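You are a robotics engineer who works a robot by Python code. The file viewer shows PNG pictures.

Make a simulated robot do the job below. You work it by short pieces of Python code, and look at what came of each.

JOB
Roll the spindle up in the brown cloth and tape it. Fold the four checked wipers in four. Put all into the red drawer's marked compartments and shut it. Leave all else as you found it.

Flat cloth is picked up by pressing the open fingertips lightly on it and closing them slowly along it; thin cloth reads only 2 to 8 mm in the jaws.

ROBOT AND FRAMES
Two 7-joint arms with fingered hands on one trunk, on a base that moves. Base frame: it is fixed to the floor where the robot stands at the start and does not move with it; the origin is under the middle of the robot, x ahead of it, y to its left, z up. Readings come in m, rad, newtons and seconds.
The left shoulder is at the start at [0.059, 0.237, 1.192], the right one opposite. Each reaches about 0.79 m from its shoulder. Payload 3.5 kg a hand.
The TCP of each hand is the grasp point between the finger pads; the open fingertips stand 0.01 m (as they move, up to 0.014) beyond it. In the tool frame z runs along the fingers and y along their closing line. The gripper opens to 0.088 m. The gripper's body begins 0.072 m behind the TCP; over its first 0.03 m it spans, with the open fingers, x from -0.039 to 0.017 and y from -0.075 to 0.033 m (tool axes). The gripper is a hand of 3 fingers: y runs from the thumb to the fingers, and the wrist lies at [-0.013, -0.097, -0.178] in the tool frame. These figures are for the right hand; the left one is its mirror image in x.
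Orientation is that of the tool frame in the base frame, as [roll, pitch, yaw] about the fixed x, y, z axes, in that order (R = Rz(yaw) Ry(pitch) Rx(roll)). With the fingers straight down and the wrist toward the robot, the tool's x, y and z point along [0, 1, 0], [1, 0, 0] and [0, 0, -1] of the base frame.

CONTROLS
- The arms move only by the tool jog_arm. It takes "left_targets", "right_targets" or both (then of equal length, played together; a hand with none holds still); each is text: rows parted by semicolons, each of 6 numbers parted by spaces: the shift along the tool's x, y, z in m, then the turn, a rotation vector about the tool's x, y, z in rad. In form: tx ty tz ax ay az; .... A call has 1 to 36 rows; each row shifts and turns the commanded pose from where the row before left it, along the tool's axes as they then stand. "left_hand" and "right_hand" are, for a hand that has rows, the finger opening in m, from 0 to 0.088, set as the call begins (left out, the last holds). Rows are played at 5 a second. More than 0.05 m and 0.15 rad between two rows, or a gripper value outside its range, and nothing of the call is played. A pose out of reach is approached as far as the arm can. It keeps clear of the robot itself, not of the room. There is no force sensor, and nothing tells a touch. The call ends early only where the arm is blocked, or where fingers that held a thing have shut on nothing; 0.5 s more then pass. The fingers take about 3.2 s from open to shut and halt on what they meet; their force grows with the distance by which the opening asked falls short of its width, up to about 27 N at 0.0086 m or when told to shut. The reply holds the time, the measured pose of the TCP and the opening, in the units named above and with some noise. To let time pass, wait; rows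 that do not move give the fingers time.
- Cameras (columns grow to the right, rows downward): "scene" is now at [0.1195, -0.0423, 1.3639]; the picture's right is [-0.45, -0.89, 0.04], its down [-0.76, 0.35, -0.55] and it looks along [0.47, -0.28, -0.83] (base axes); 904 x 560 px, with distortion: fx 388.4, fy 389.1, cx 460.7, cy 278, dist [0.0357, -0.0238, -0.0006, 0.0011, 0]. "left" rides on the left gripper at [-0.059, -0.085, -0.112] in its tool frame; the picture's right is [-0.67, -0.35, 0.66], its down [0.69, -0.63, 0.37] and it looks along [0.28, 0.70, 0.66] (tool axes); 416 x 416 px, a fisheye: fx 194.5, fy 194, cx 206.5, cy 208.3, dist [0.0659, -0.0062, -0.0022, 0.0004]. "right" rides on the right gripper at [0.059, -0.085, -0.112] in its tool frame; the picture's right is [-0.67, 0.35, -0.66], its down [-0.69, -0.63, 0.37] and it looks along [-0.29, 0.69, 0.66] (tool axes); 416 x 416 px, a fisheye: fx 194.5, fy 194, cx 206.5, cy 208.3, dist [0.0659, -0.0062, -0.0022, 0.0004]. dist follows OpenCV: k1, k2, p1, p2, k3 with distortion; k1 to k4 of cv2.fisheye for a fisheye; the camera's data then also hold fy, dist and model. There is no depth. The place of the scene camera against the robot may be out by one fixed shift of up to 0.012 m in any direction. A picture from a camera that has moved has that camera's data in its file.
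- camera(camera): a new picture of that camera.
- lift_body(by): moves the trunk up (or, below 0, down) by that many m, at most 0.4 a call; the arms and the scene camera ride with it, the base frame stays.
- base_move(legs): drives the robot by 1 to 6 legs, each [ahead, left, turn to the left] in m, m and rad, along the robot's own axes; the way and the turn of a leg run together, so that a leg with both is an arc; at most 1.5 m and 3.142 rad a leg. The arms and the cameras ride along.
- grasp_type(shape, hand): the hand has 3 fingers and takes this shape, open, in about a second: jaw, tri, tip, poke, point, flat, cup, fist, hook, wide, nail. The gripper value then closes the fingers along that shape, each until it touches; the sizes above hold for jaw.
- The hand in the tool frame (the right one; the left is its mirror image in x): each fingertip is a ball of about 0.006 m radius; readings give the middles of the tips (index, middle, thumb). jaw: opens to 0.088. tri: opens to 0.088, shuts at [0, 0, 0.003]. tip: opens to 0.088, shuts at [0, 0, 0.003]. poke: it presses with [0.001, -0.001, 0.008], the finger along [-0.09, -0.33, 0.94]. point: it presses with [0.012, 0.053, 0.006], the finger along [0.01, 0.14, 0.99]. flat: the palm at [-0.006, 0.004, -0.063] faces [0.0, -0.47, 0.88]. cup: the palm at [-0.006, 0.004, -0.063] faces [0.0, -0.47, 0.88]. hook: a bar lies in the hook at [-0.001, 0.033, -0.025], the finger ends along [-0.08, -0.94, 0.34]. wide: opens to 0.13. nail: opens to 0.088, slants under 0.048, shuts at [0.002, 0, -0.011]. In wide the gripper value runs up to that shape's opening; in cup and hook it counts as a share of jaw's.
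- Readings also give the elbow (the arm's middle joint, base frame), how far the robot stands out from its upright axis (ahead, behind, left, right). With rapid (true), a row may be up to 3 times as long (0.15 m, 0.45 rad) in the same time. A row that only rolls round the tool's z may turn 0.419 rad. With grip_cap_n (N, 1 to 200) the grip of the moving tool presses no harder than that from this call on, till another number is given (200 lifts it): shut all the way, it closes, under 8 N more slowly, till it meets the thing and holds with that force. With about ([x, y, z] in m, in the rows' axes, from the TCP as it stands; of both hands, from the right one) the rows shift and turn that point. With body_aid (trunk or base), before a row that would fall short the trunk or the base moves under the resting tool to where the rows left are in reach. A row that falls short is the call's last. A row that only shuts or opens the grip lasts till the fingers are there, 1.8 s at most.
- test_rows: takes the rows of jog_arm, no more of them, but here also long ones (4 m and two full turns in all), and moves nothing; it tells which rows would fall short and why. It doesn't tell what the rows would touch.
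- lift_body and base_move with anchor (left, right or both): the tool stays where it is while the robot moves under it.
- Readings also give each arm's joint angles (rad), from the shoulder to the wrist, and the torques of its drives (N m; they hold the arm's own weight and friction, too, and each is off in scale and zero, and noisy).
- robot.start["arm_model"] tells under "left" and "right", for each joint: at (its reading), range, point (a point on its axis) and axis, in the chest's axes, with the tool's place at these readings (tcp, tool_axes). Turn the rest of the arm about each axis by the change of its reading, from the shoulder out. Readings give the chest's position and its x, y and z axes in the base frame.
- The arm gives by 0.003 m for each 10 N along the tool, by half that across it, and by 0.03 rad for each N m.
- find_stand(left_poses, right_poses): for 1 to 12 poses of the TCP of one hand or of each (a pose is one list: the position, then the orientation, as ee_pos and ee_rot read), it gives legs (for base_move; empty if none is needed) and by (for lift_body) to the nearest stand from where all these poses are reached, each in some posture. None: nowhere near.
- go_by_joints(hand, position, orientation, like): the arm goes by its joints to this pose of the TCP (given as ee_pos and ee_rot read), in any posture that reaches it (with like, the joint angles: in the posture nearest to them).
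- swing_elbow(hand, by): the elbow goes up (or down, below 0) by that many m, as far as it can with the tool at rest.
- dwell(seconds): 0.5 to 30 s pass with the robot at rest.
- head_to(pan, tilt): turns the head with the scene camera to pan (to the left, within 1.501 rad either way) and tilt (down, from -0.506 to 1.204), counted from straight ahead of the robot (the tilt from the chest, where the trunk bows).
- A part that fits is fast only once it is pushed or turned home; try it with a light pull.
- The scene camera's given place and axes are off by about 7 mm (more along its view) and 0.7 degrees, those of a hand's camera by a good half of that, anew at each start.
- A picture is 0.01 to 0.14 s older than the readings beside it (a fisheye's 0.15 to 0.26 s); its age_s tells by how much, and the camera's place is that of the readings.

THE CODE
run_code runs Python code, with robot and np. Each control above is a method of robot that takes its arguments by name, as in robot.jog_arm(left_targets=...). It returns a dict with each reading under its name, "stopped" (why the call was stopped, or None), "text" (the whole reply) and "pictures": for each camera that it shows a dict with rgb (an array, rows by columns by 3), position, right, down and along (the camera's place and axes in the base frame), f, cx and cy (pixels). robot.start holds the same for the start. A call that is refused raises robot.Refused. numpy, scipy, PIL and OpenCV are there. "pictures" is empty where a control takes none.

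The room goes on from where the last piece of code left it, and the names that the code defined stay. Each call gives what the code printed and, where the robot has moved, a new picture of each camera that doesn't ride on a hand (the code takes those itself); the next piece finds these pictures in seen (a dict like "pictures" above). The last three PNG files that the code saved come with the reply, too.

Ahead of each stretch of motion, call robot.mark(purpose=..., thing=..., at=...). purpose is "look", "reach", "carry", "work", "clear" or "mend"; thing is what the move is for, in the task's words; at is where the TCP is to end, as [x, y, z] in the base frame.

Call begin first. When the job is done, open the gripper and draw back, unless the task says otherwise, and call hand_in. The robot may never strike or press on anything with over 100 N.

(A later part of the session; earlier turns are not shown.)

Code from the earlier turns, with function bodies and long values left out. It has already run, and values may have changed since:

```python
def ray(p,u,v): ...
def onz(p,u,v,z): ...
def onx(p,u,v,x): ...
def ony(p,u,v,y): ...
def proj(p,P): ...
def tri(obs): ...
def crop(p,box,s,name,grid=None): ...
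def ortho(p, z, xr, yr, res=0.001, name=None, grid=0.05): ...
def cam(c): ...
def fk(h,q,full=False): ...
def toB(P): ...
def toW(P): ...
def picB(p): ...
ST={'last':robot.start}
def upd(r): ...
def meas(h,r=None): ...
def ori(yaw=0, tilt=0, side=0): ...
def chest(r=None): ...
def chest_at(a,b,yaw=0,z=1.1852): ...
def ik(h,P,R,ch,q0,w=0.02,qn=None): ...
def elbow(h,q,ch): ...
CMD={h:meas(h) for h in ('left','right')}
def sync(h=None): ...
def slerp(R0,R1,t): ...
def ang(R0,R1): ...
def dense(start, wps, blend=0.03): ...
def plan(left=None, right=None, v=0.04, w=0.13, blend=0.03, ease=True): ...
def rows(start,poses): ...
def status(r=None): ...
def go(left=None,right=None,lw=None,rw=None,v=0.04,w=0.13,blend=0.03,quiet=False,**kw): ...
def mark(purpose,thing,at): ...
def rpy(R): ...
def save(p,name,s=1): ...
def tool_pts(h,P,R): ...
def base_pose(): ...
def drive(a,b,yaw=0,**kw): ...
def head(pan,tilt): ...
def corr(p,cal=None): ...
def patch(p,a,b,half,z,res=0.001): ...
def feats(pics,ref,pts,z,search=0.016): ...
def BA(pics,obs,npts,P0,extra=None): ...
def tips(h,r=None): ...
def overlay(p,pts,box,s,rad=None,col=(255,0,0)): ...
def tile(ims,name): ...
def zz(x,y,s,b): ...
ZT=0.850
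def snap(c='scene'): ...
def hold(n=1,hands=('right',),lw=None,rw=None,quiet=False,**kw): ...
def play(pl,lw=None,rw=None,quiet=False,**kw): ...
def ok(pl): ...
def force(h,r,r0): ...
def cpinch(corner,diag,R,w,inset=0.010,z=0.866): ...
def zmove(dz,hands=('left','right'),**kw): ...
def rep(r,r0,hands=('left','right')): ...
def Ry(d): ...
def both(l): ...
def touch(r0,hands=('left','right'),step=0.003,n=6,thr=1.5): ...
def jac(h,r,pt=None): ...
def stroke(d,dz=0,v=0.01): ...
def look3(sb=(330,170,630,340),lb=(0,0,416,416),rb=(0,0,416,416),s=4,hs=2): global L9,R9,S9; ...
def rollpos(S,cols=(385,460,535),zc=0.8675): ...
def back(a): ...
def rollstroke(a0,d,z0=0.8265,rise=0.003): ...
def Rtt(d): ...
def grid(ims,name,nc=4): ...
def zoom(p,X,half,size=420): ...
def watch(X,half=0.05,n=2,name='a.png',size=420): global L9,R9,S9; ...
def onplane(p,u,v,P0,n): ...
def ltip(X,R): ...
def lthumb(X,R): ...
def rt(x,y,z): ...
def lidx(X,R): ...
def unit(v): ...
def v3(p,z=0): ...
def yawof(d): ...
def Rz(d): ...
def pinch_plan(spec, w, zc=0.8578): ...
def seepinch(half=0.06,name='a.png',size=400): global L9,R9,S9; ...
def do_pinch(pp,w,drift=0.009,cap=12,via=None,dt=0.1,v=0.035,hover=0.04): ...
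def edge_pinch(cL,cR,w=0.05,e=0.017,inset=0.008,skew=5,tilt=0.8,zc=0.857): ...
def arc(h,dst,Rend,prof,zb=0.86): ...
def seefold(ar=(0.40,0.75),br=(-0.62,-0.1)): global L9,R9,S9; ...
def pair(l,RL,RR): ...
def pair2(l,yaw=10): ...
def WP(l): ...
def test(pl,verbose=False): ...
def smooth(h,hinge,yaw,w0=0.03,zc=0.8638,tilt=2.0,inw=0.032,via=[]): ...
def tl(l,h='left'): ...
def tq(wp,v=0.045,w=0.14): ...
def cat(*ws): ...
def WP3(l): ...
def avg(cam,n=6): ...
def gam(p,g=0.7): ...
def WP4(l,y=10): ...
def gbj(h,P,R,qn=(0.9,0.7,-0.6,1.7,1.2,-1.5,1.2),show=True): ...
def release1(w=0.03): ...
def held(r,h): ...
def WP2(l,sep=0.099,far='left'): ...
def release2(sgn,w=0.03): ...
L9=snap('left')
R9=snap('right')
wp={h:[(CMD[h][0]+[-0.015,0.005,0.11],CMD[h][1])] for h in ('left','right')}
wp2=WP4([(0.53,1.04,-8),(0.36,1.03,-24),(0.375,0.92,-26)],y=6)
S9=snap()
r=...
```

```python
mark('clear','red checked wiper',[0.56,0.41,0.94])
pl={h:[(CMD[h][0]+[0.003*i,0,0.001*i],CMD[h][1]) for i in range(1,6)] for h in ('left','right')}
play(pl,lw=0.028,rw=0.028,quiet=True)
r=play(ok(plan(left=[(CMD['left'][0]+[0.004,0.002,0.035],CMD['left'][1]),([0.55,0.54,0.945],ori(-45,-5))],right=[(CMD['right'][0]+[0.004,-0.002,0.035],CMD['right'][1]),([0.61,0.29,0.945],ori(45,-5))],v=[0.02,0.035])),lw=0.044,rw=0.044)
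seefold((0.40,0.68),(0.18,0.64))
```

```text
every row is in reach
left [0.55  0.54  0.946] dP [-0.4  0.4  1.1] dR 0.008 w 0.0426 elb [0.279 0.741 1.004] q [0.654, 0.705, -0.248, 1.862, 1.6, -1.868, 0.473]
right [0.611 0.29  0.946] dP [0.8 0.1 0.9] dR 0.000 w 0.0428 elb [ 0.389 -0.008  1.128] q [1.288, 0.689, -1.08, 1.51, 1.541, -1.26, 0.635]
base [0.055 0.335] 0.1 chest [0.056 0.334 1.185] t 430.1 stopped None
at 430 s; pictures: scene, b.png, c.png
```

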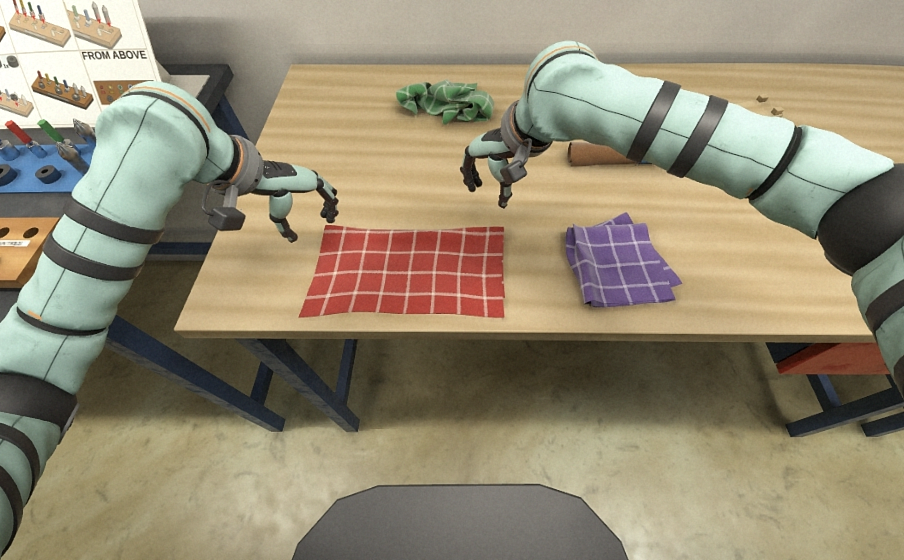

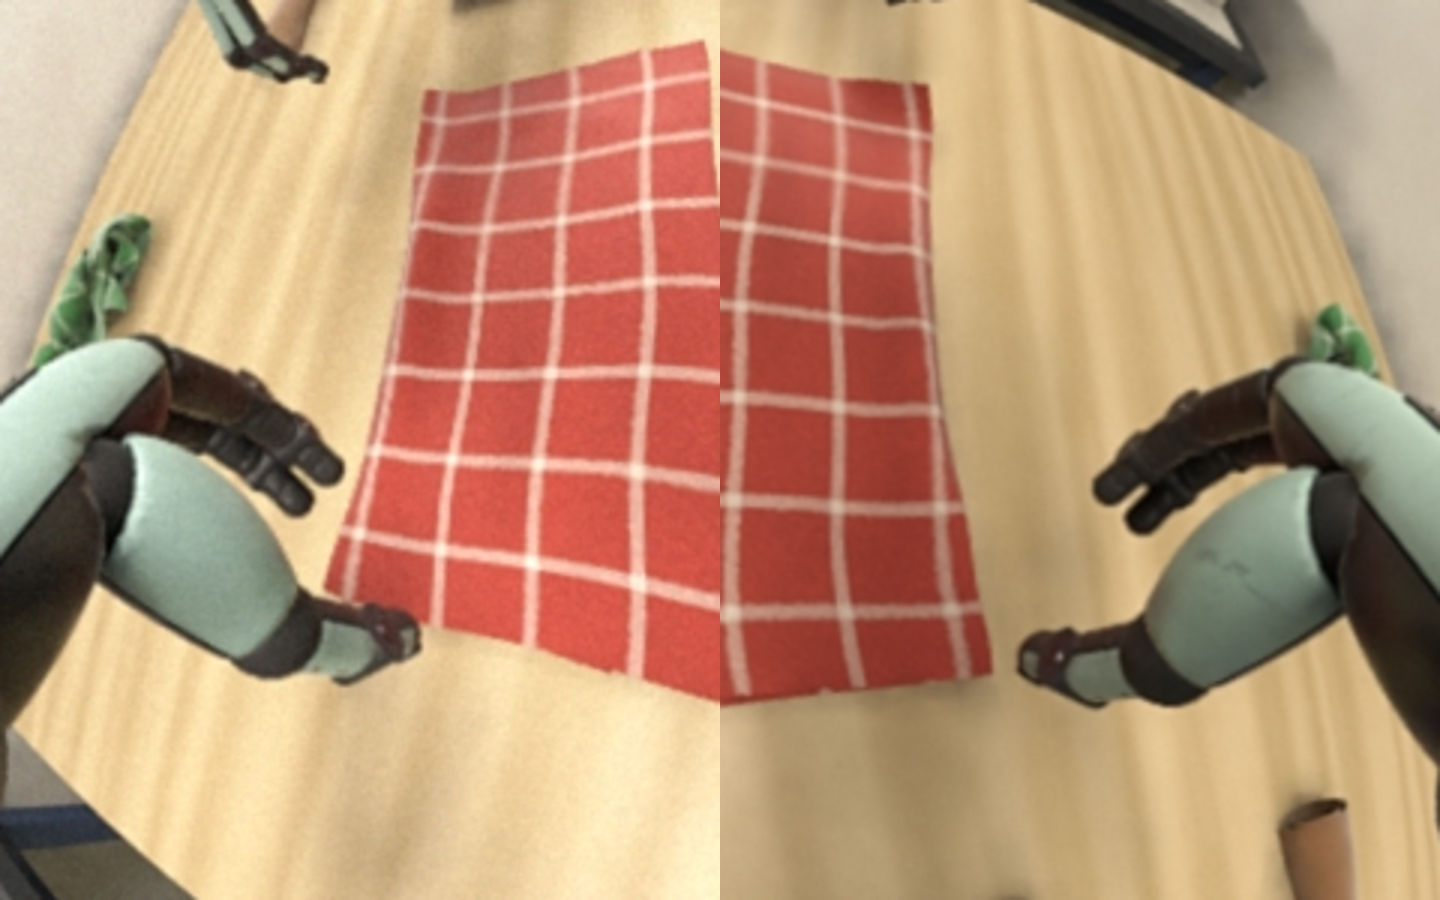

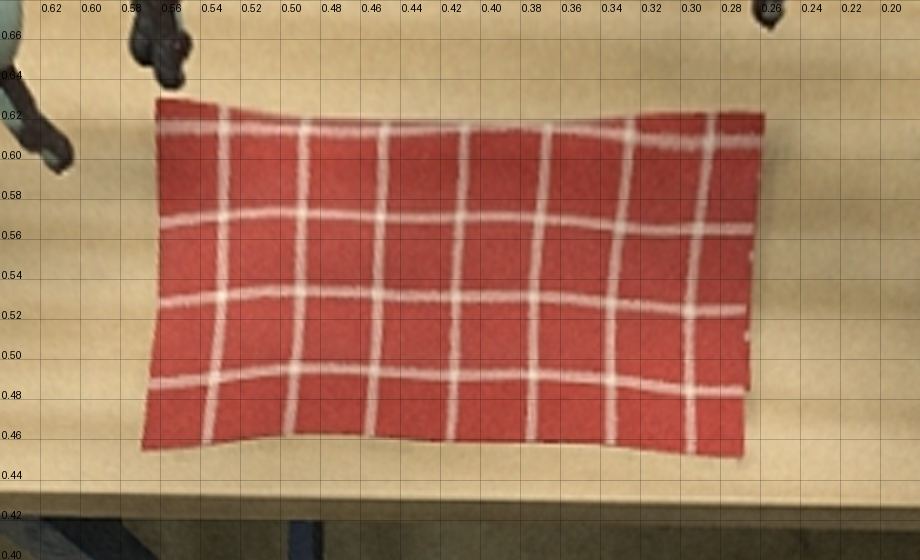

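```python
pp=pinch_plan({'left':((0.504,0.4155),-91,1.2),'right':((0.600,0.4165),87,1.2)},0.044,0.859)
mark('reach','red checked wiper',[0.552,0.416,0.859])
r=do_pinch(pp,0.044,drift=0.0,via={'left':[([0.505,0.48,0.93],ori(-70,0))],'right':[([0.605,0.355,0.93],ori(68,0))]},hover=0.04)
print([round(held(r,h),4) for h in ('left','right')])
mark('work','red checked wiper',[0.552,0.416,0.895])
r=go(**{h:[(CMD[h][0]+[0,0,0.035],CMD[h][1])] for h in ('left','right')},v=0.014)
print([round(held(r,h),4) for h in ('left','right')])
S9=snap();L9=snap('left');R9=snap('right')
tile([overlay(L9,[],(100,80,416,396),2.5),overlay(R9,[],(0,80,316,396),2.5)],'b.png')
ortho(S9,ZT+0.004,(0.40,0.68),(0.22,0.62),0.0004,'c.png',0.02);
```

```text
every row is in reach
left cmd 0.8590 meas 0.8608 F [-0.1  1.3  6. ] dt [-1.77 -0.39 -1.4  -1.6  -0.28 -0.33 -0.15] [0.003 0.003 0.002]
right cmd 0.8590 meas 0.8612 F [ 0.6 -0.1  5. ] dt [-2.21 -1.02 -1.36 -1.29 -0.25 -0.43 -0.01] [0.004 0.003 0.003]
left [0.504 0.415 0.862] dP [ 0.2 -0.7  2.9] dR 0.002 w 0.0 elb [0.282 0.66  0.957] q [0.639, 0.405, -0.386, 1.641, 1.745, -1.85, -0.302]
right [0.599 0.416 0.862] dP [-0.9 -0.2  3.3] dR 0.006 w 0.0 elb [0.387 0.125 1.071] q [1.236, 0.197, -0.949, 0.853, 1.854, -1.197, -0.553]
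base [0.055 0.335] 0.1 chest [0.054 0.334 1.185] t 438.1 stopped None
left cmd 0.8590 meas 0.8619 F [-0.3  1.2  8.1] dt [-2.51 -0.17 -1.98 -1.85 -0.59 -0.55 -0.07] [0.003 0.003 0.003]
right cmd 0.8590 meas 0.8623 F [-0.2 -0.2  7. ] dt [-3.73 -0.32 -1.71 -1.45 -0.52 -0.51 -0.12] [0.003 0.004 0.003]
left [[-0.0015, 0.0001, 0.0031], [0.0119, -0.0011, 0.0032], [0.0006, -0.0117, 0.0034]]
right [[0.0075, -0.0003, 0.003], [-0.0086, 0.0022, 0.0037], [0.0006, -0.0121, 0.0034]]
[np.float64(0.0112), np.float64(0.013)]
left [0.504 0.415 0.894] dP [ 0.4 -0.3 -0.2] dR 0.003 w 0.0 elb [0.294 0.671 0.971] q [0.688, 0.456, -0.396, 1.703, 1.82, -1.878, -0.202]
right [0.6   0.416 0.894] dP [-0.5 -0.8  0. ] dR 0.005 w 0.0 elb [0.393 0.113 1.083] q [1.265, 0.248, -0.946, 0.955, 1.866, -1.243, -0.45]
base [0.055 0.335] 0.1 chest [0.056 0.335 1.185] t 439.4 stopped None
[np.float64(0.0102), np.float64(0.0132)]
at 440 s; pictures: scene, b.png, c.png
```

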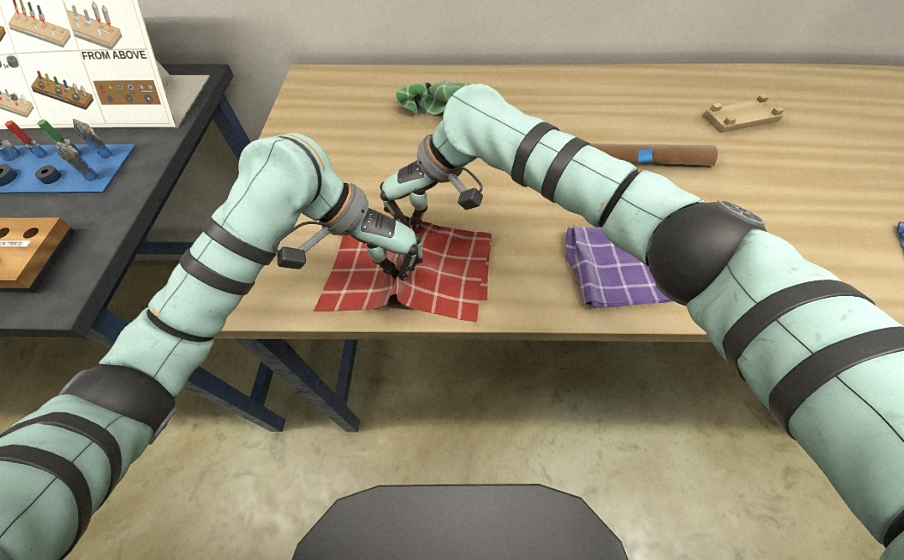

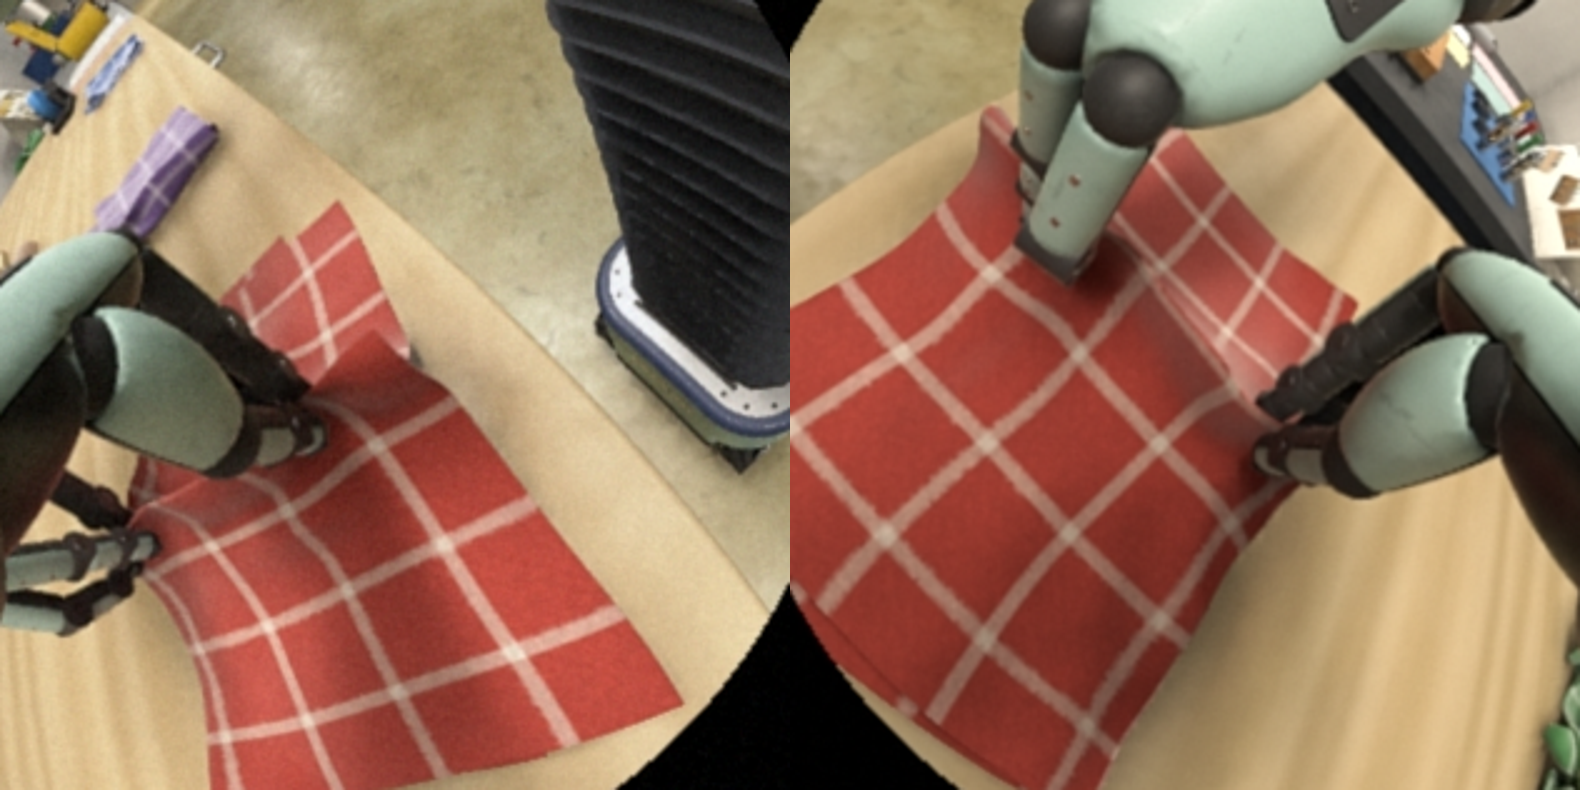

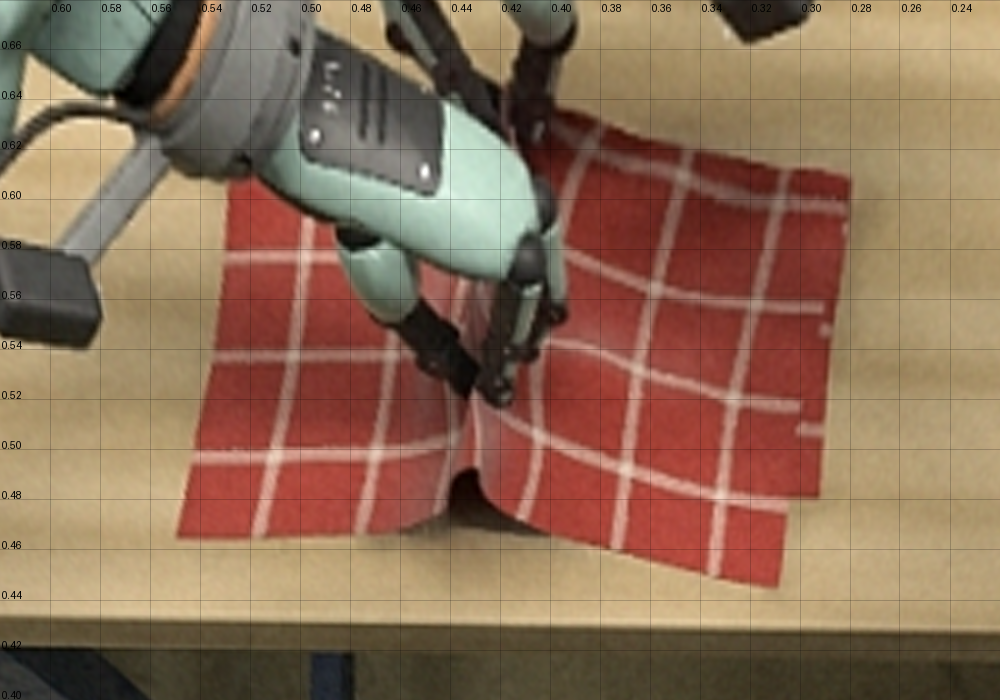

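```python
mark('work','red checked wiper',[0.552,0.42,1.012])
r=play(ok(plan(left=[([0.503,0.418,1.015],ori(-89,-5))],right=[([0.601,0.418,1.015],ori(88,5))],v=0.03)))
print([round(held(r,h),4) for h in ('left','right')])
S9=snap();L9=snap('left');R9=snap('right')
tile([overlay(L9,[],(100,80,416,396),2.5),overlay(R9,[],(0,80,316,396),2.5)],'b.png')
crop(S9,(290,170,510,340),5,'a.png',10)
```

```text
every row is in reach
left [0.503 0.418 1.016] dP [0.5 0.2 0.5] dR 0.003 w 0.0 elb [0.354 0.693 1.06 ] q [0.998, 0.628, -0.485, 1.813, 2.087, -2.019, 0.208]
right [0.6   0.418 1.016] dP [-1.  -0.1  0.5] dR 0.001 w 0.0 elb [0.411 0.099 1.138] q [1.419, 0.349, -0.878, 1.087, 2.018, -1.4, -0.267]
base [0.055 0.335] 0.1 chest [0.056 0.335 1.185] t 441.2 stopped None
[np.float64(0.0108), np.float64(0.0132)]
at 442 s; pictures: scene, b.png, a.png
```

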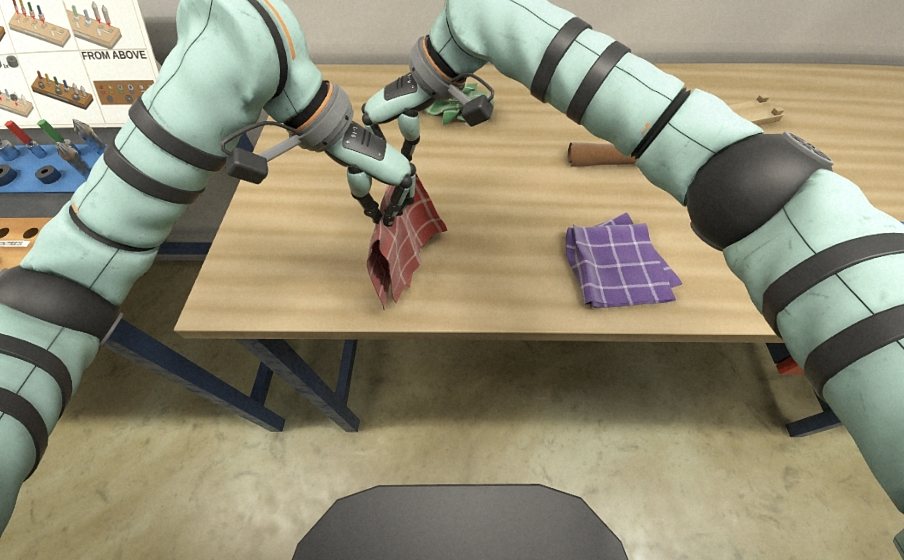

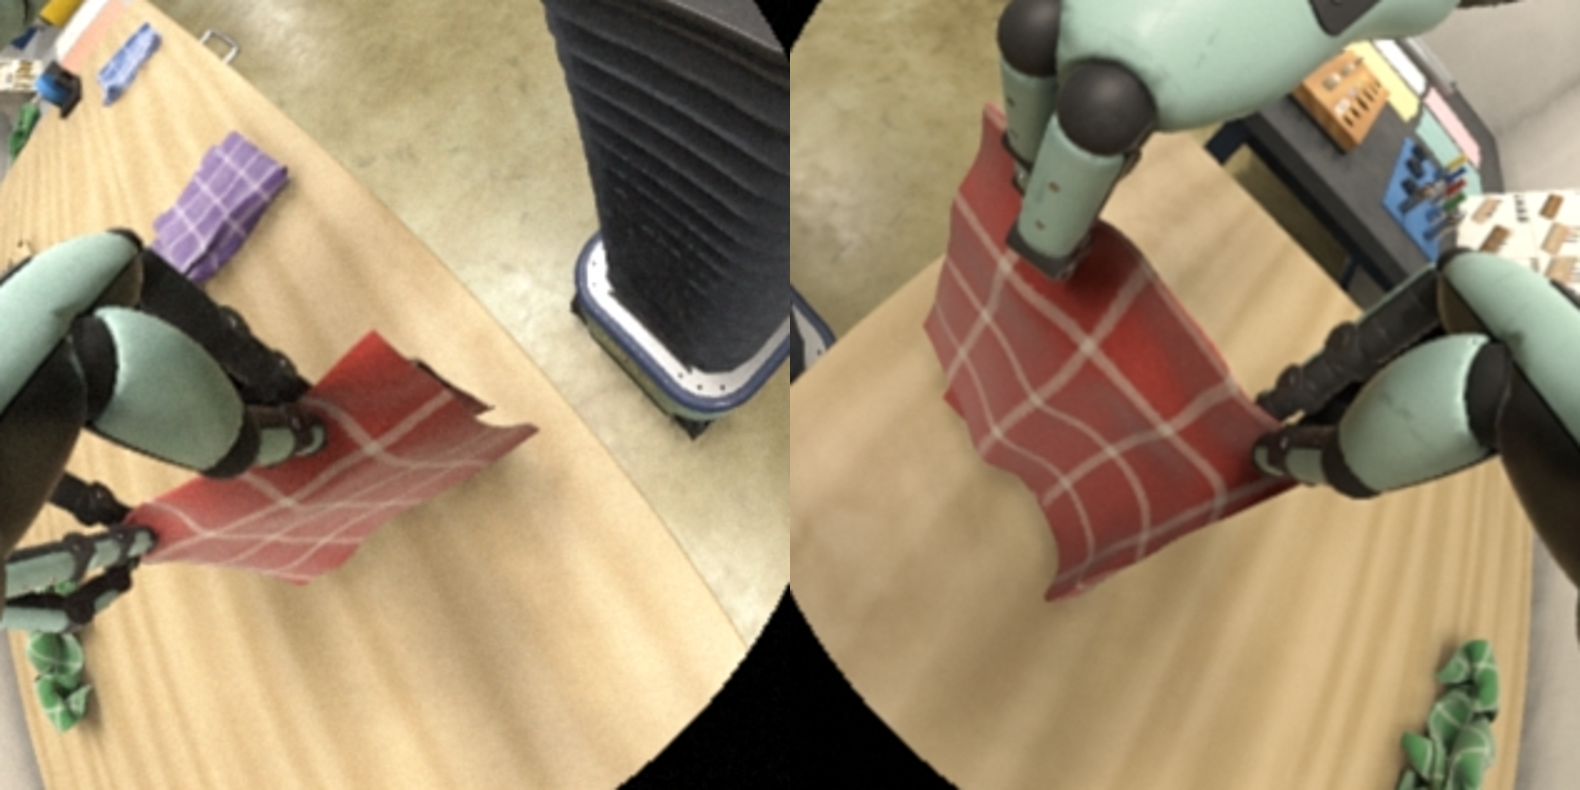

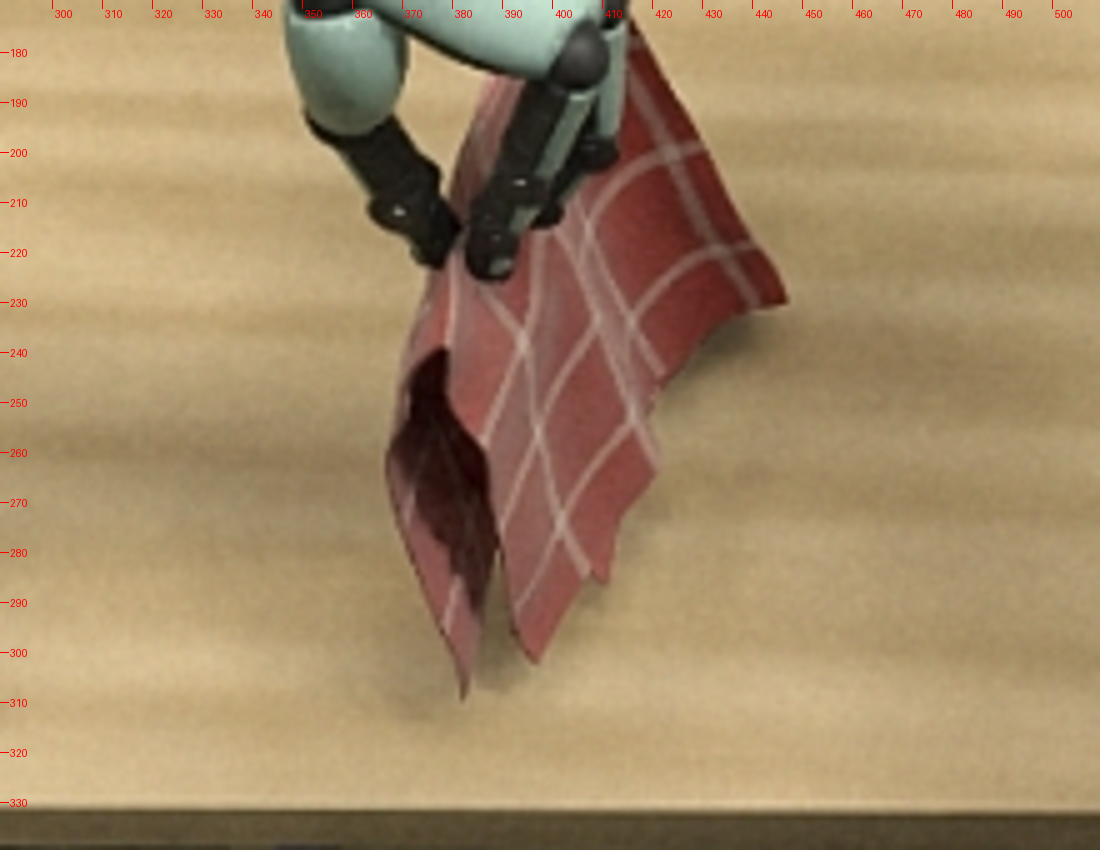

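```python
t1=tri([(S9,447,230),(R9,(1046-790)/2.5,80+600/2.5)]); t2=tri([(S9,396.5,302),(R9,(924-790)/2.5,80+325/2.5)]); t3=tri([(S9,382.5,309),(L9,100+538/2.5,80+430/2.5)]); t4=tri([(S9,410.5,286),(R9,(945-790)/2.5,80+397/2.5)])
print(t1,t2,t3,t4)
zc=1.015-(t1[0][2]-0.85); print(zc)
path=[(0.548,0.455,zc+0.006,12),(0.545,0.35,zc-0.008,16),(0.543,0.30,0.953,17)]
mark('work','red checked wiper',[0.543,0.30,0.953])
if 0.965<zc<1.005:
    r=play(ok(plan(**WP2(path,sep=0.098,far='right'),v=0.024,blend=0.015)))
S9=snap();L9=snap('left');R9=snap('right')
tile([overlay(L9,[],(100,80,416,396),2.5),overlay(R9,[],(0,80,316,396),2.5)],'b.png')
crop(S9,(360,170,580,340),5,'a.png',10)
```

```text
(array([0.595, 0.35 , 0.88 ]), [0.0019, 0.0019]) (array([0.467, 0.422, 0.873]), [0.0017, 0.0017]) (array([0.456, 0.446, 0.871]), [0.0028, 0.0028]) (array([0.5  , 0.405, 0.864]), [0.002, 0.002])
0.9849425833951291
every row is in reach
left [0.495 0.299 0.953] dP [ 0.9 -1.1  0.1] dR 0.005 w 0.0 elb [0.381 0.581 1.056] q [1.145, 0.293, -0.764, 1.573, 1.796, -2.019, 0.356]
right [0.591 0.298 0.954] dP [-1.5 -1.9  0.7] dR 0.004 w 0.0 elb [ 0.363 -0.014  1.063] q [1.042, 0.618, -0.719, 1.347, 2.129, -1.307, -0.569]
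base [0.055 0.335] 0.1 chest [0.057 0.333 1.185] t 444.9 stopped None
at 445 s; pictures: scene, b.png, a.png
```

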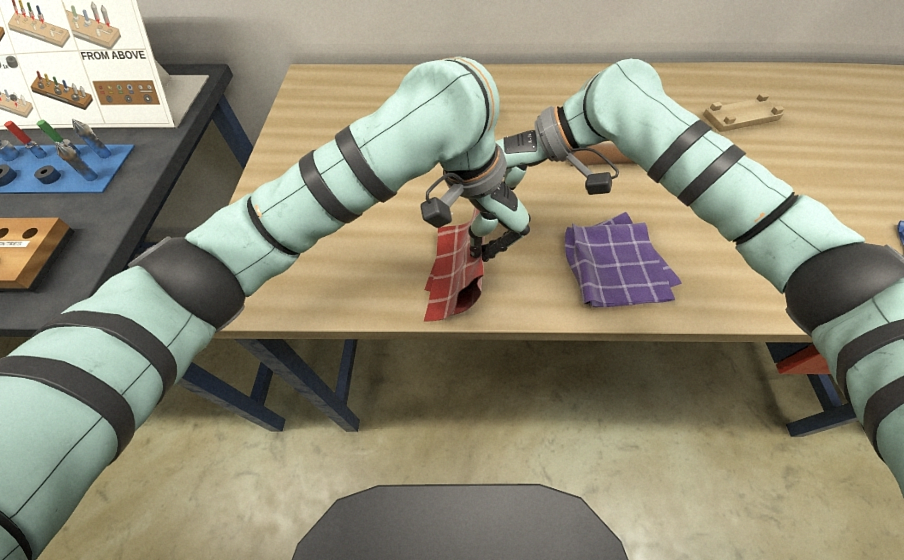

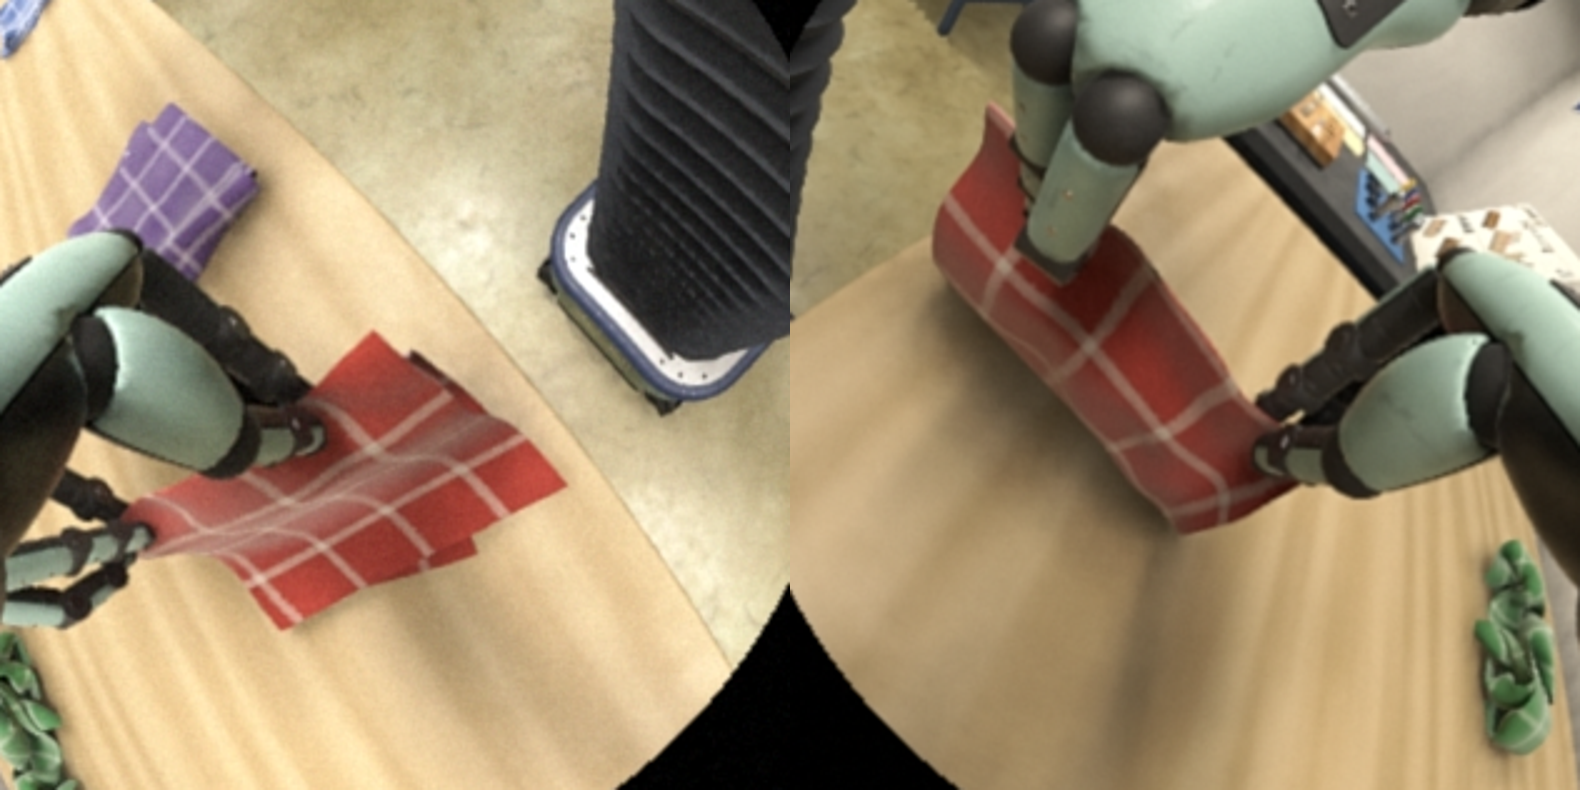

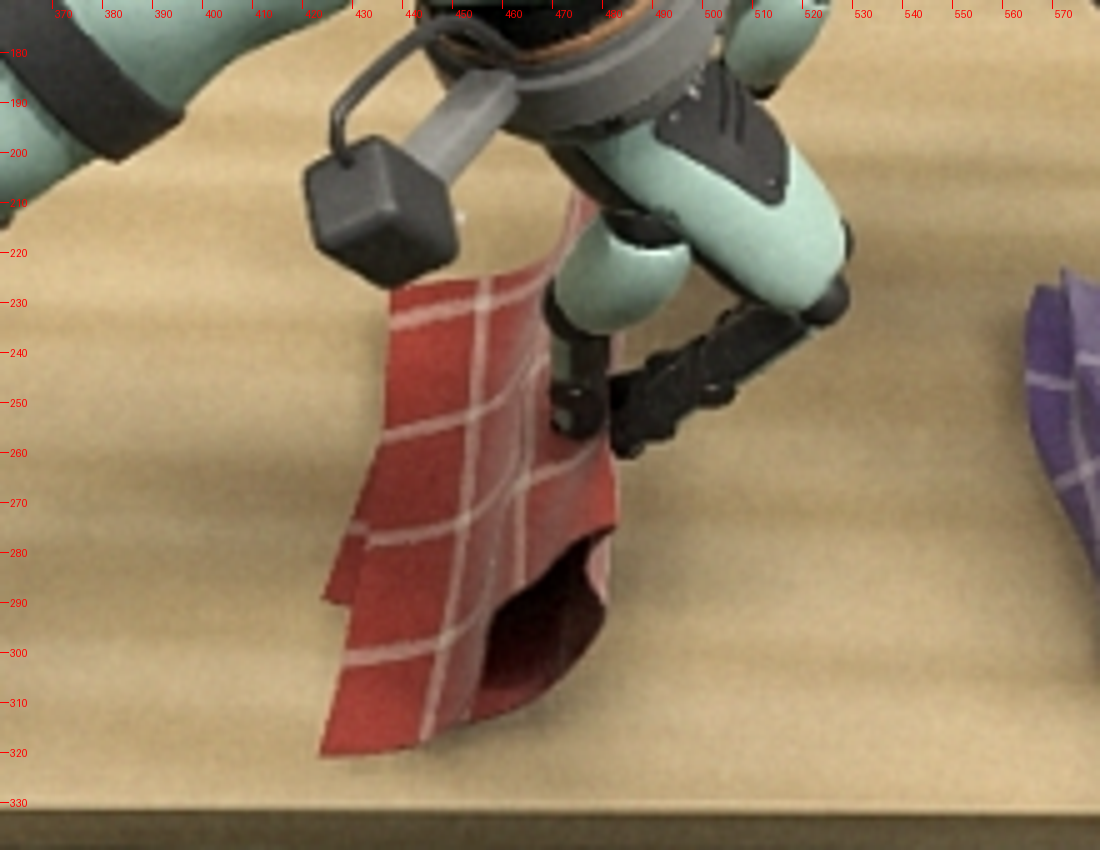

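```python
path=[(0.543,0.255,0.92,18),(0.543,0.222,0.89,19),(0.543,0.203,0.870,20)]
mark('work','red checked wiper',[0.543,0.203,0.870])
r=play(ok(plan(**WP2(path,sep=0.098,far='right'),v=0.022,blend=0.02)))
mark('clear','red checked wiper',[0.6,0.3,0.98])
pl={h:[(CMD[h][0]+[0,-0.0025*i,0.0012*i],CMD[h][1]) for i in range(1,6)] for h in ('left','right')}
play(pl,lw=0.028,rw=0.028,quiet=True)
r=play(ok(plan(left=[(CMD['left'][0]+[0,-0.004,0.04],CMD['left'][1]),([0.54,0.34,0.97],ori(-60,-2)),([0.68,0.53,1.0],ori(-25,18))],right=[(CMD['right'][0]+[0,-0.004,0.04],CMD['right'][1]),([0.62,0.18,0.97],ori(60,16)),([0.70,0.19,1.0],ori(25,20))],v=[0.02,0.045,0.045],w=0.14)),lw=0.046,rw=0.046)
S9=snap();L9=snap('left');R9=snap('right')
ortho(S9,ZT+0.006,(0.42,0.68),(-0.05,0.42),0.0004,'c.png',0.02);
X=np.array([0.9,0.38,0.87])
tile([zoom(S9,X,0.16,590),zoom(L9,X,0.16,590),zoom(R9,X,0.16,590)],'a.png')
```

```text
every row is in reach
left [0.494 0.202 0.871] dP [ 0.2 -0.8  0.7] dR 0.005 w 0.0 elb [0.366 0.485 1.055] q [1.21, -0.016, -0.925, 1.1, 1.517, -1.71, 0.136]
right [0.59  0.202 0.872] dP [-1.8 -1.4  2.2] dR 0.004 w 0.0 elb [ 0.323 -0.042  1.026] q [0.84, 0.661, -0.6, 1.175, 2.276, -1.419, -0.918]
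base [0.055 0.335] 0.1 chest [0.055 0.333 1.186] t 446.7 stopped None
every row is in reach
left [0.68  0.53  0.999] dP [ 0.1 -0.3 -0.6] dR 0.006 w 0.0451 elb [0.316 0.744 1.05 ] q [0.848, 0.787, -0.438, 1.635, 1.166, -1.178, 0.552]
right [0.699 0.189 1.   ] dP [-0.6 -0.9  0.2] dR 0.000 w 0.0459 elb [ 0.344 -0.064  1.084] q [1.014, 0.81, -0.705, 1.571, 1.07, -1.007, 0.712]
base [0.055 0.335] 0.1 chest [0.057 0.334 1.185] t 452.6 stopped None
at 453 s; pictures: scene, c.png, a.png
```

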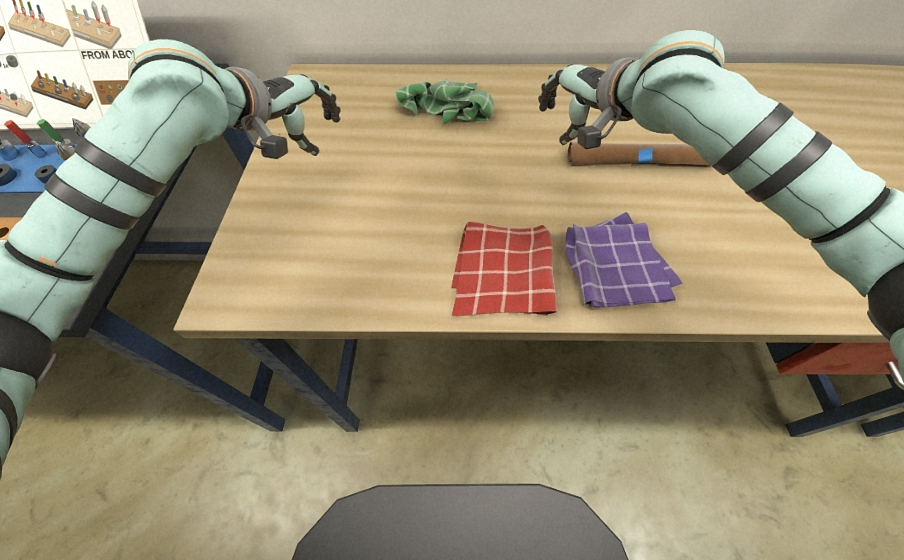

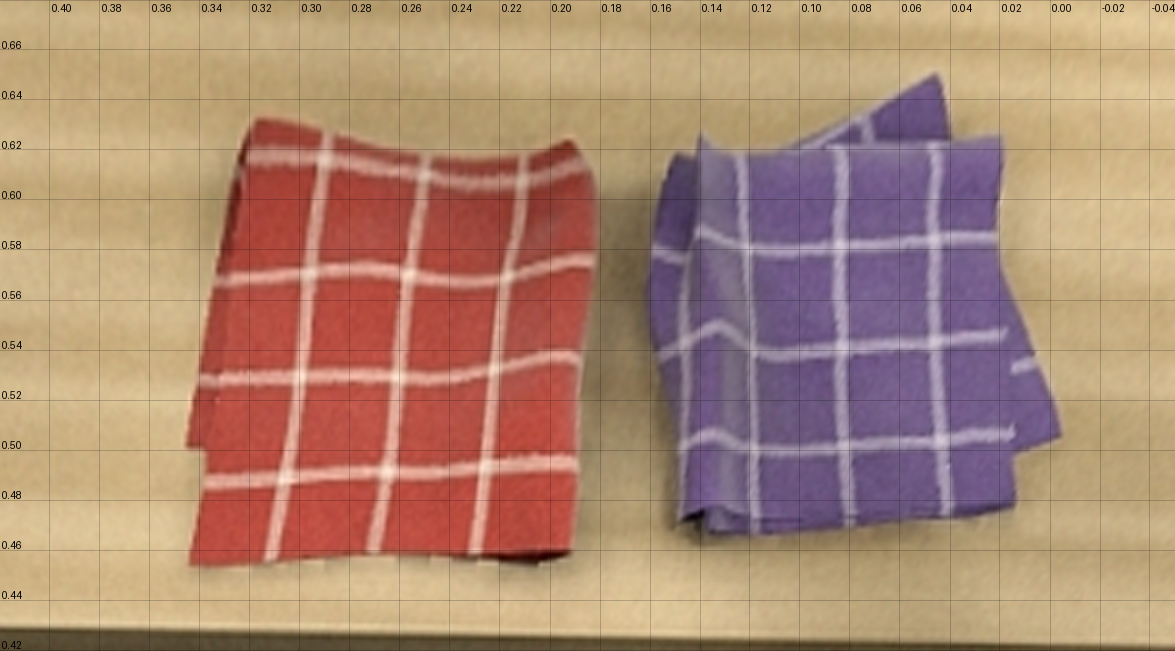

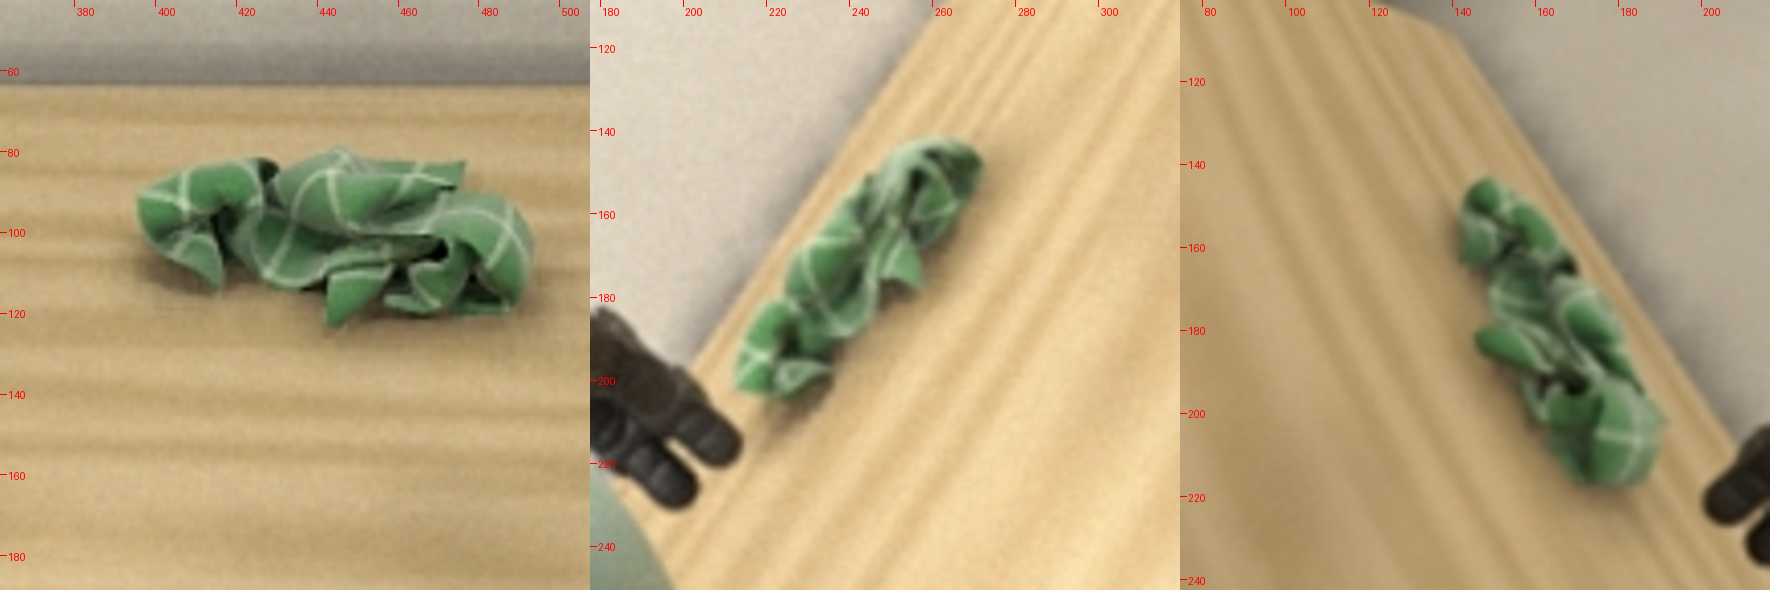

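```python
for u,v in [(353,430),(279,428),(793,435),(868,435)]: print('foot',onz(S9,u,v,0.02).round(3))
print('A',tri([(S9,416,114),(L9,236,199),(R9,143,164)]))
print('B',tri([(S9,442,124),(L9,257,178),(R9,146.5,182)]))
print('C',tri([(S9,476.5,82.5),(R9,191.5,202)]))
S9=avg('scene',4);L9=avg('left',3);R9=avg('right',3)
X=np.array([0.89,0.39,0.87])
tile([zoom(gam(S9,0.8),X,0.125,900),zoom(gam(L9,0.8),X,0.10,850)],'a.png')
print(ST['last']['stands out'])
```

```text
foot [0.468 0.689 0.02 ]
foot [0.478 0.932 0.02 ]
foot [ 0.445 -0.729  0.02 ]
foot [ 0.441 -0.972  0.02 ]
A (array([0.936, 0.423, 0.852]), [0.0004, 0.0002, 0.0004])
B (array([0.898, 0.365, 0.857]), [0.0028, 0.001, 0.0021])
C (array([1.039, 0.292, 0.856]), [0.0017, 0.0017])
[0.69, 0.26, 0.49, 0.48]
at 453 s; pictures: a.png
```

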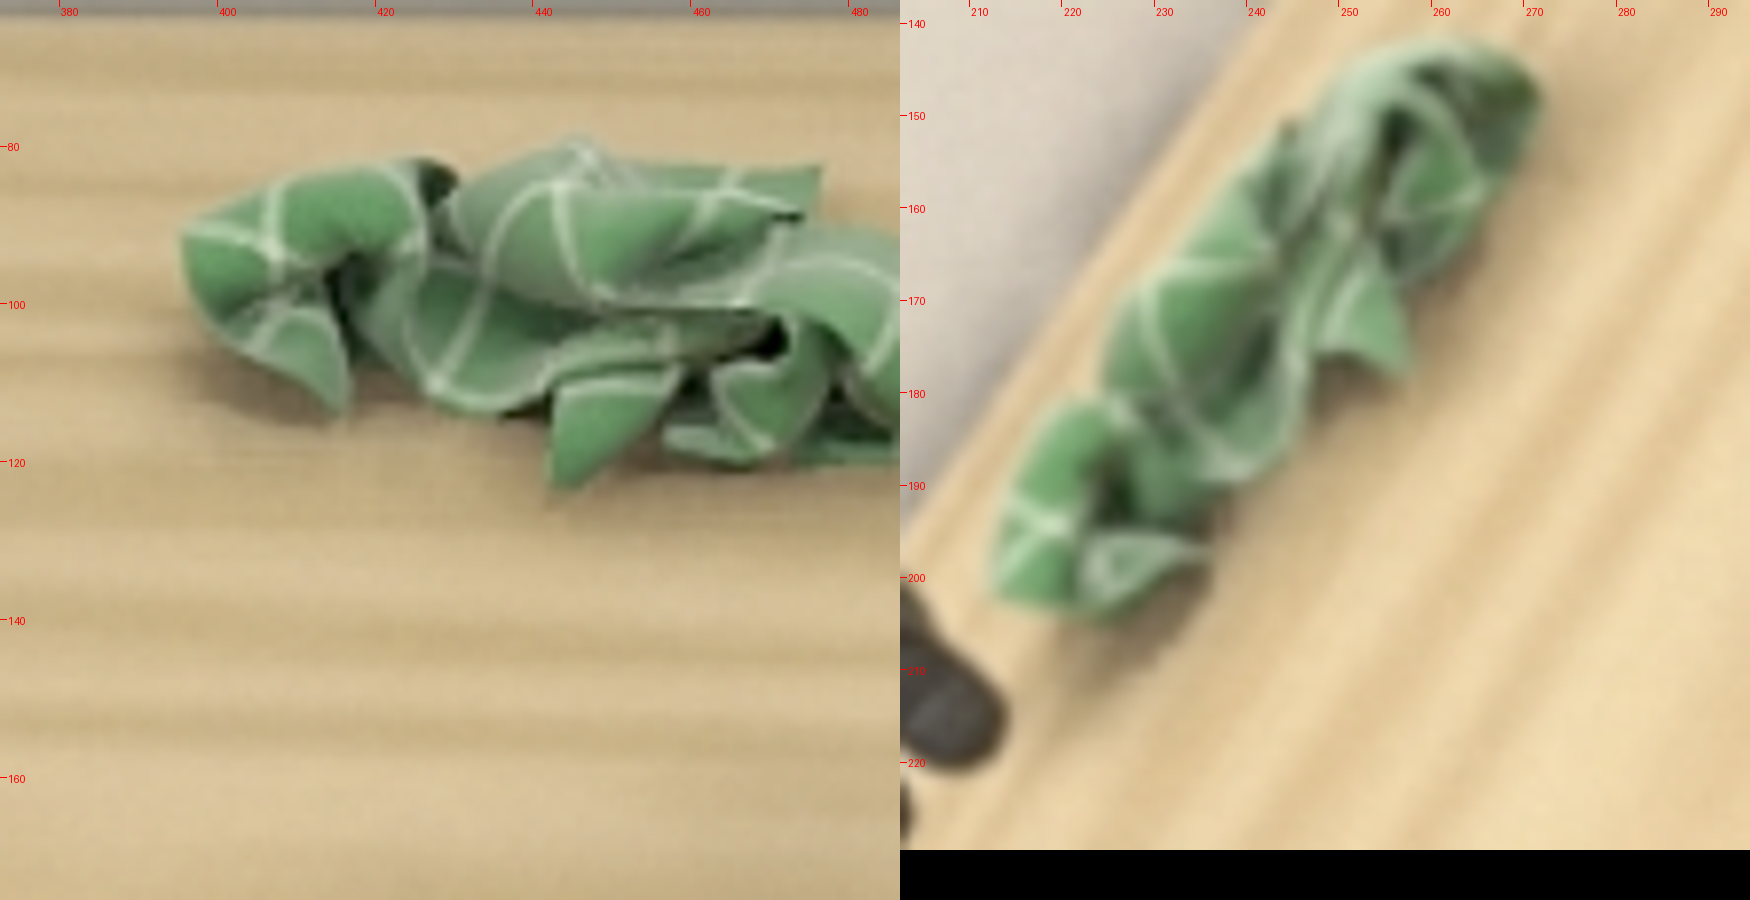

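```python
mark('reach','green checked wiper',[0.83,0.2,1.0])
drive(0.185,0.345,0)
S9=avg('scene',3);L9=avg('left',3);R9=avg('right',3)
X=np.array([0.93,0.38,0.87])
tile([zoom(gam(S9,0.8),X,0.125,900),zoom(gam(R9,0.8),X,0.11,850)],'a.png')
zoom(gam(L9,0.8),X,0.11,850).save('b.png')
```

```text
left [0.811 0.539 1.   ] dP [0. 0. 0.] dR 0.000 w 0.0451 elb [0.447 0.755 1.05 ] q [0.848, 0.789, -0.436, 1.639, 1.168, -1.18, 0.555]
right [0.83  0.199 1.   ] dP [0. 0. 0.] dR 0.000 w 0.0459 elb [ 0.474 -0.054  1.084] q [1.014, 0.81, -0.703, 1.574, 1.068, -1.009, 0.716]
base [0.184 0.349] -0.2 chest [0.188 0.345 1.185] t 454.6 stopped None
at 455 s; pictures: scene, a.png, b.png
```

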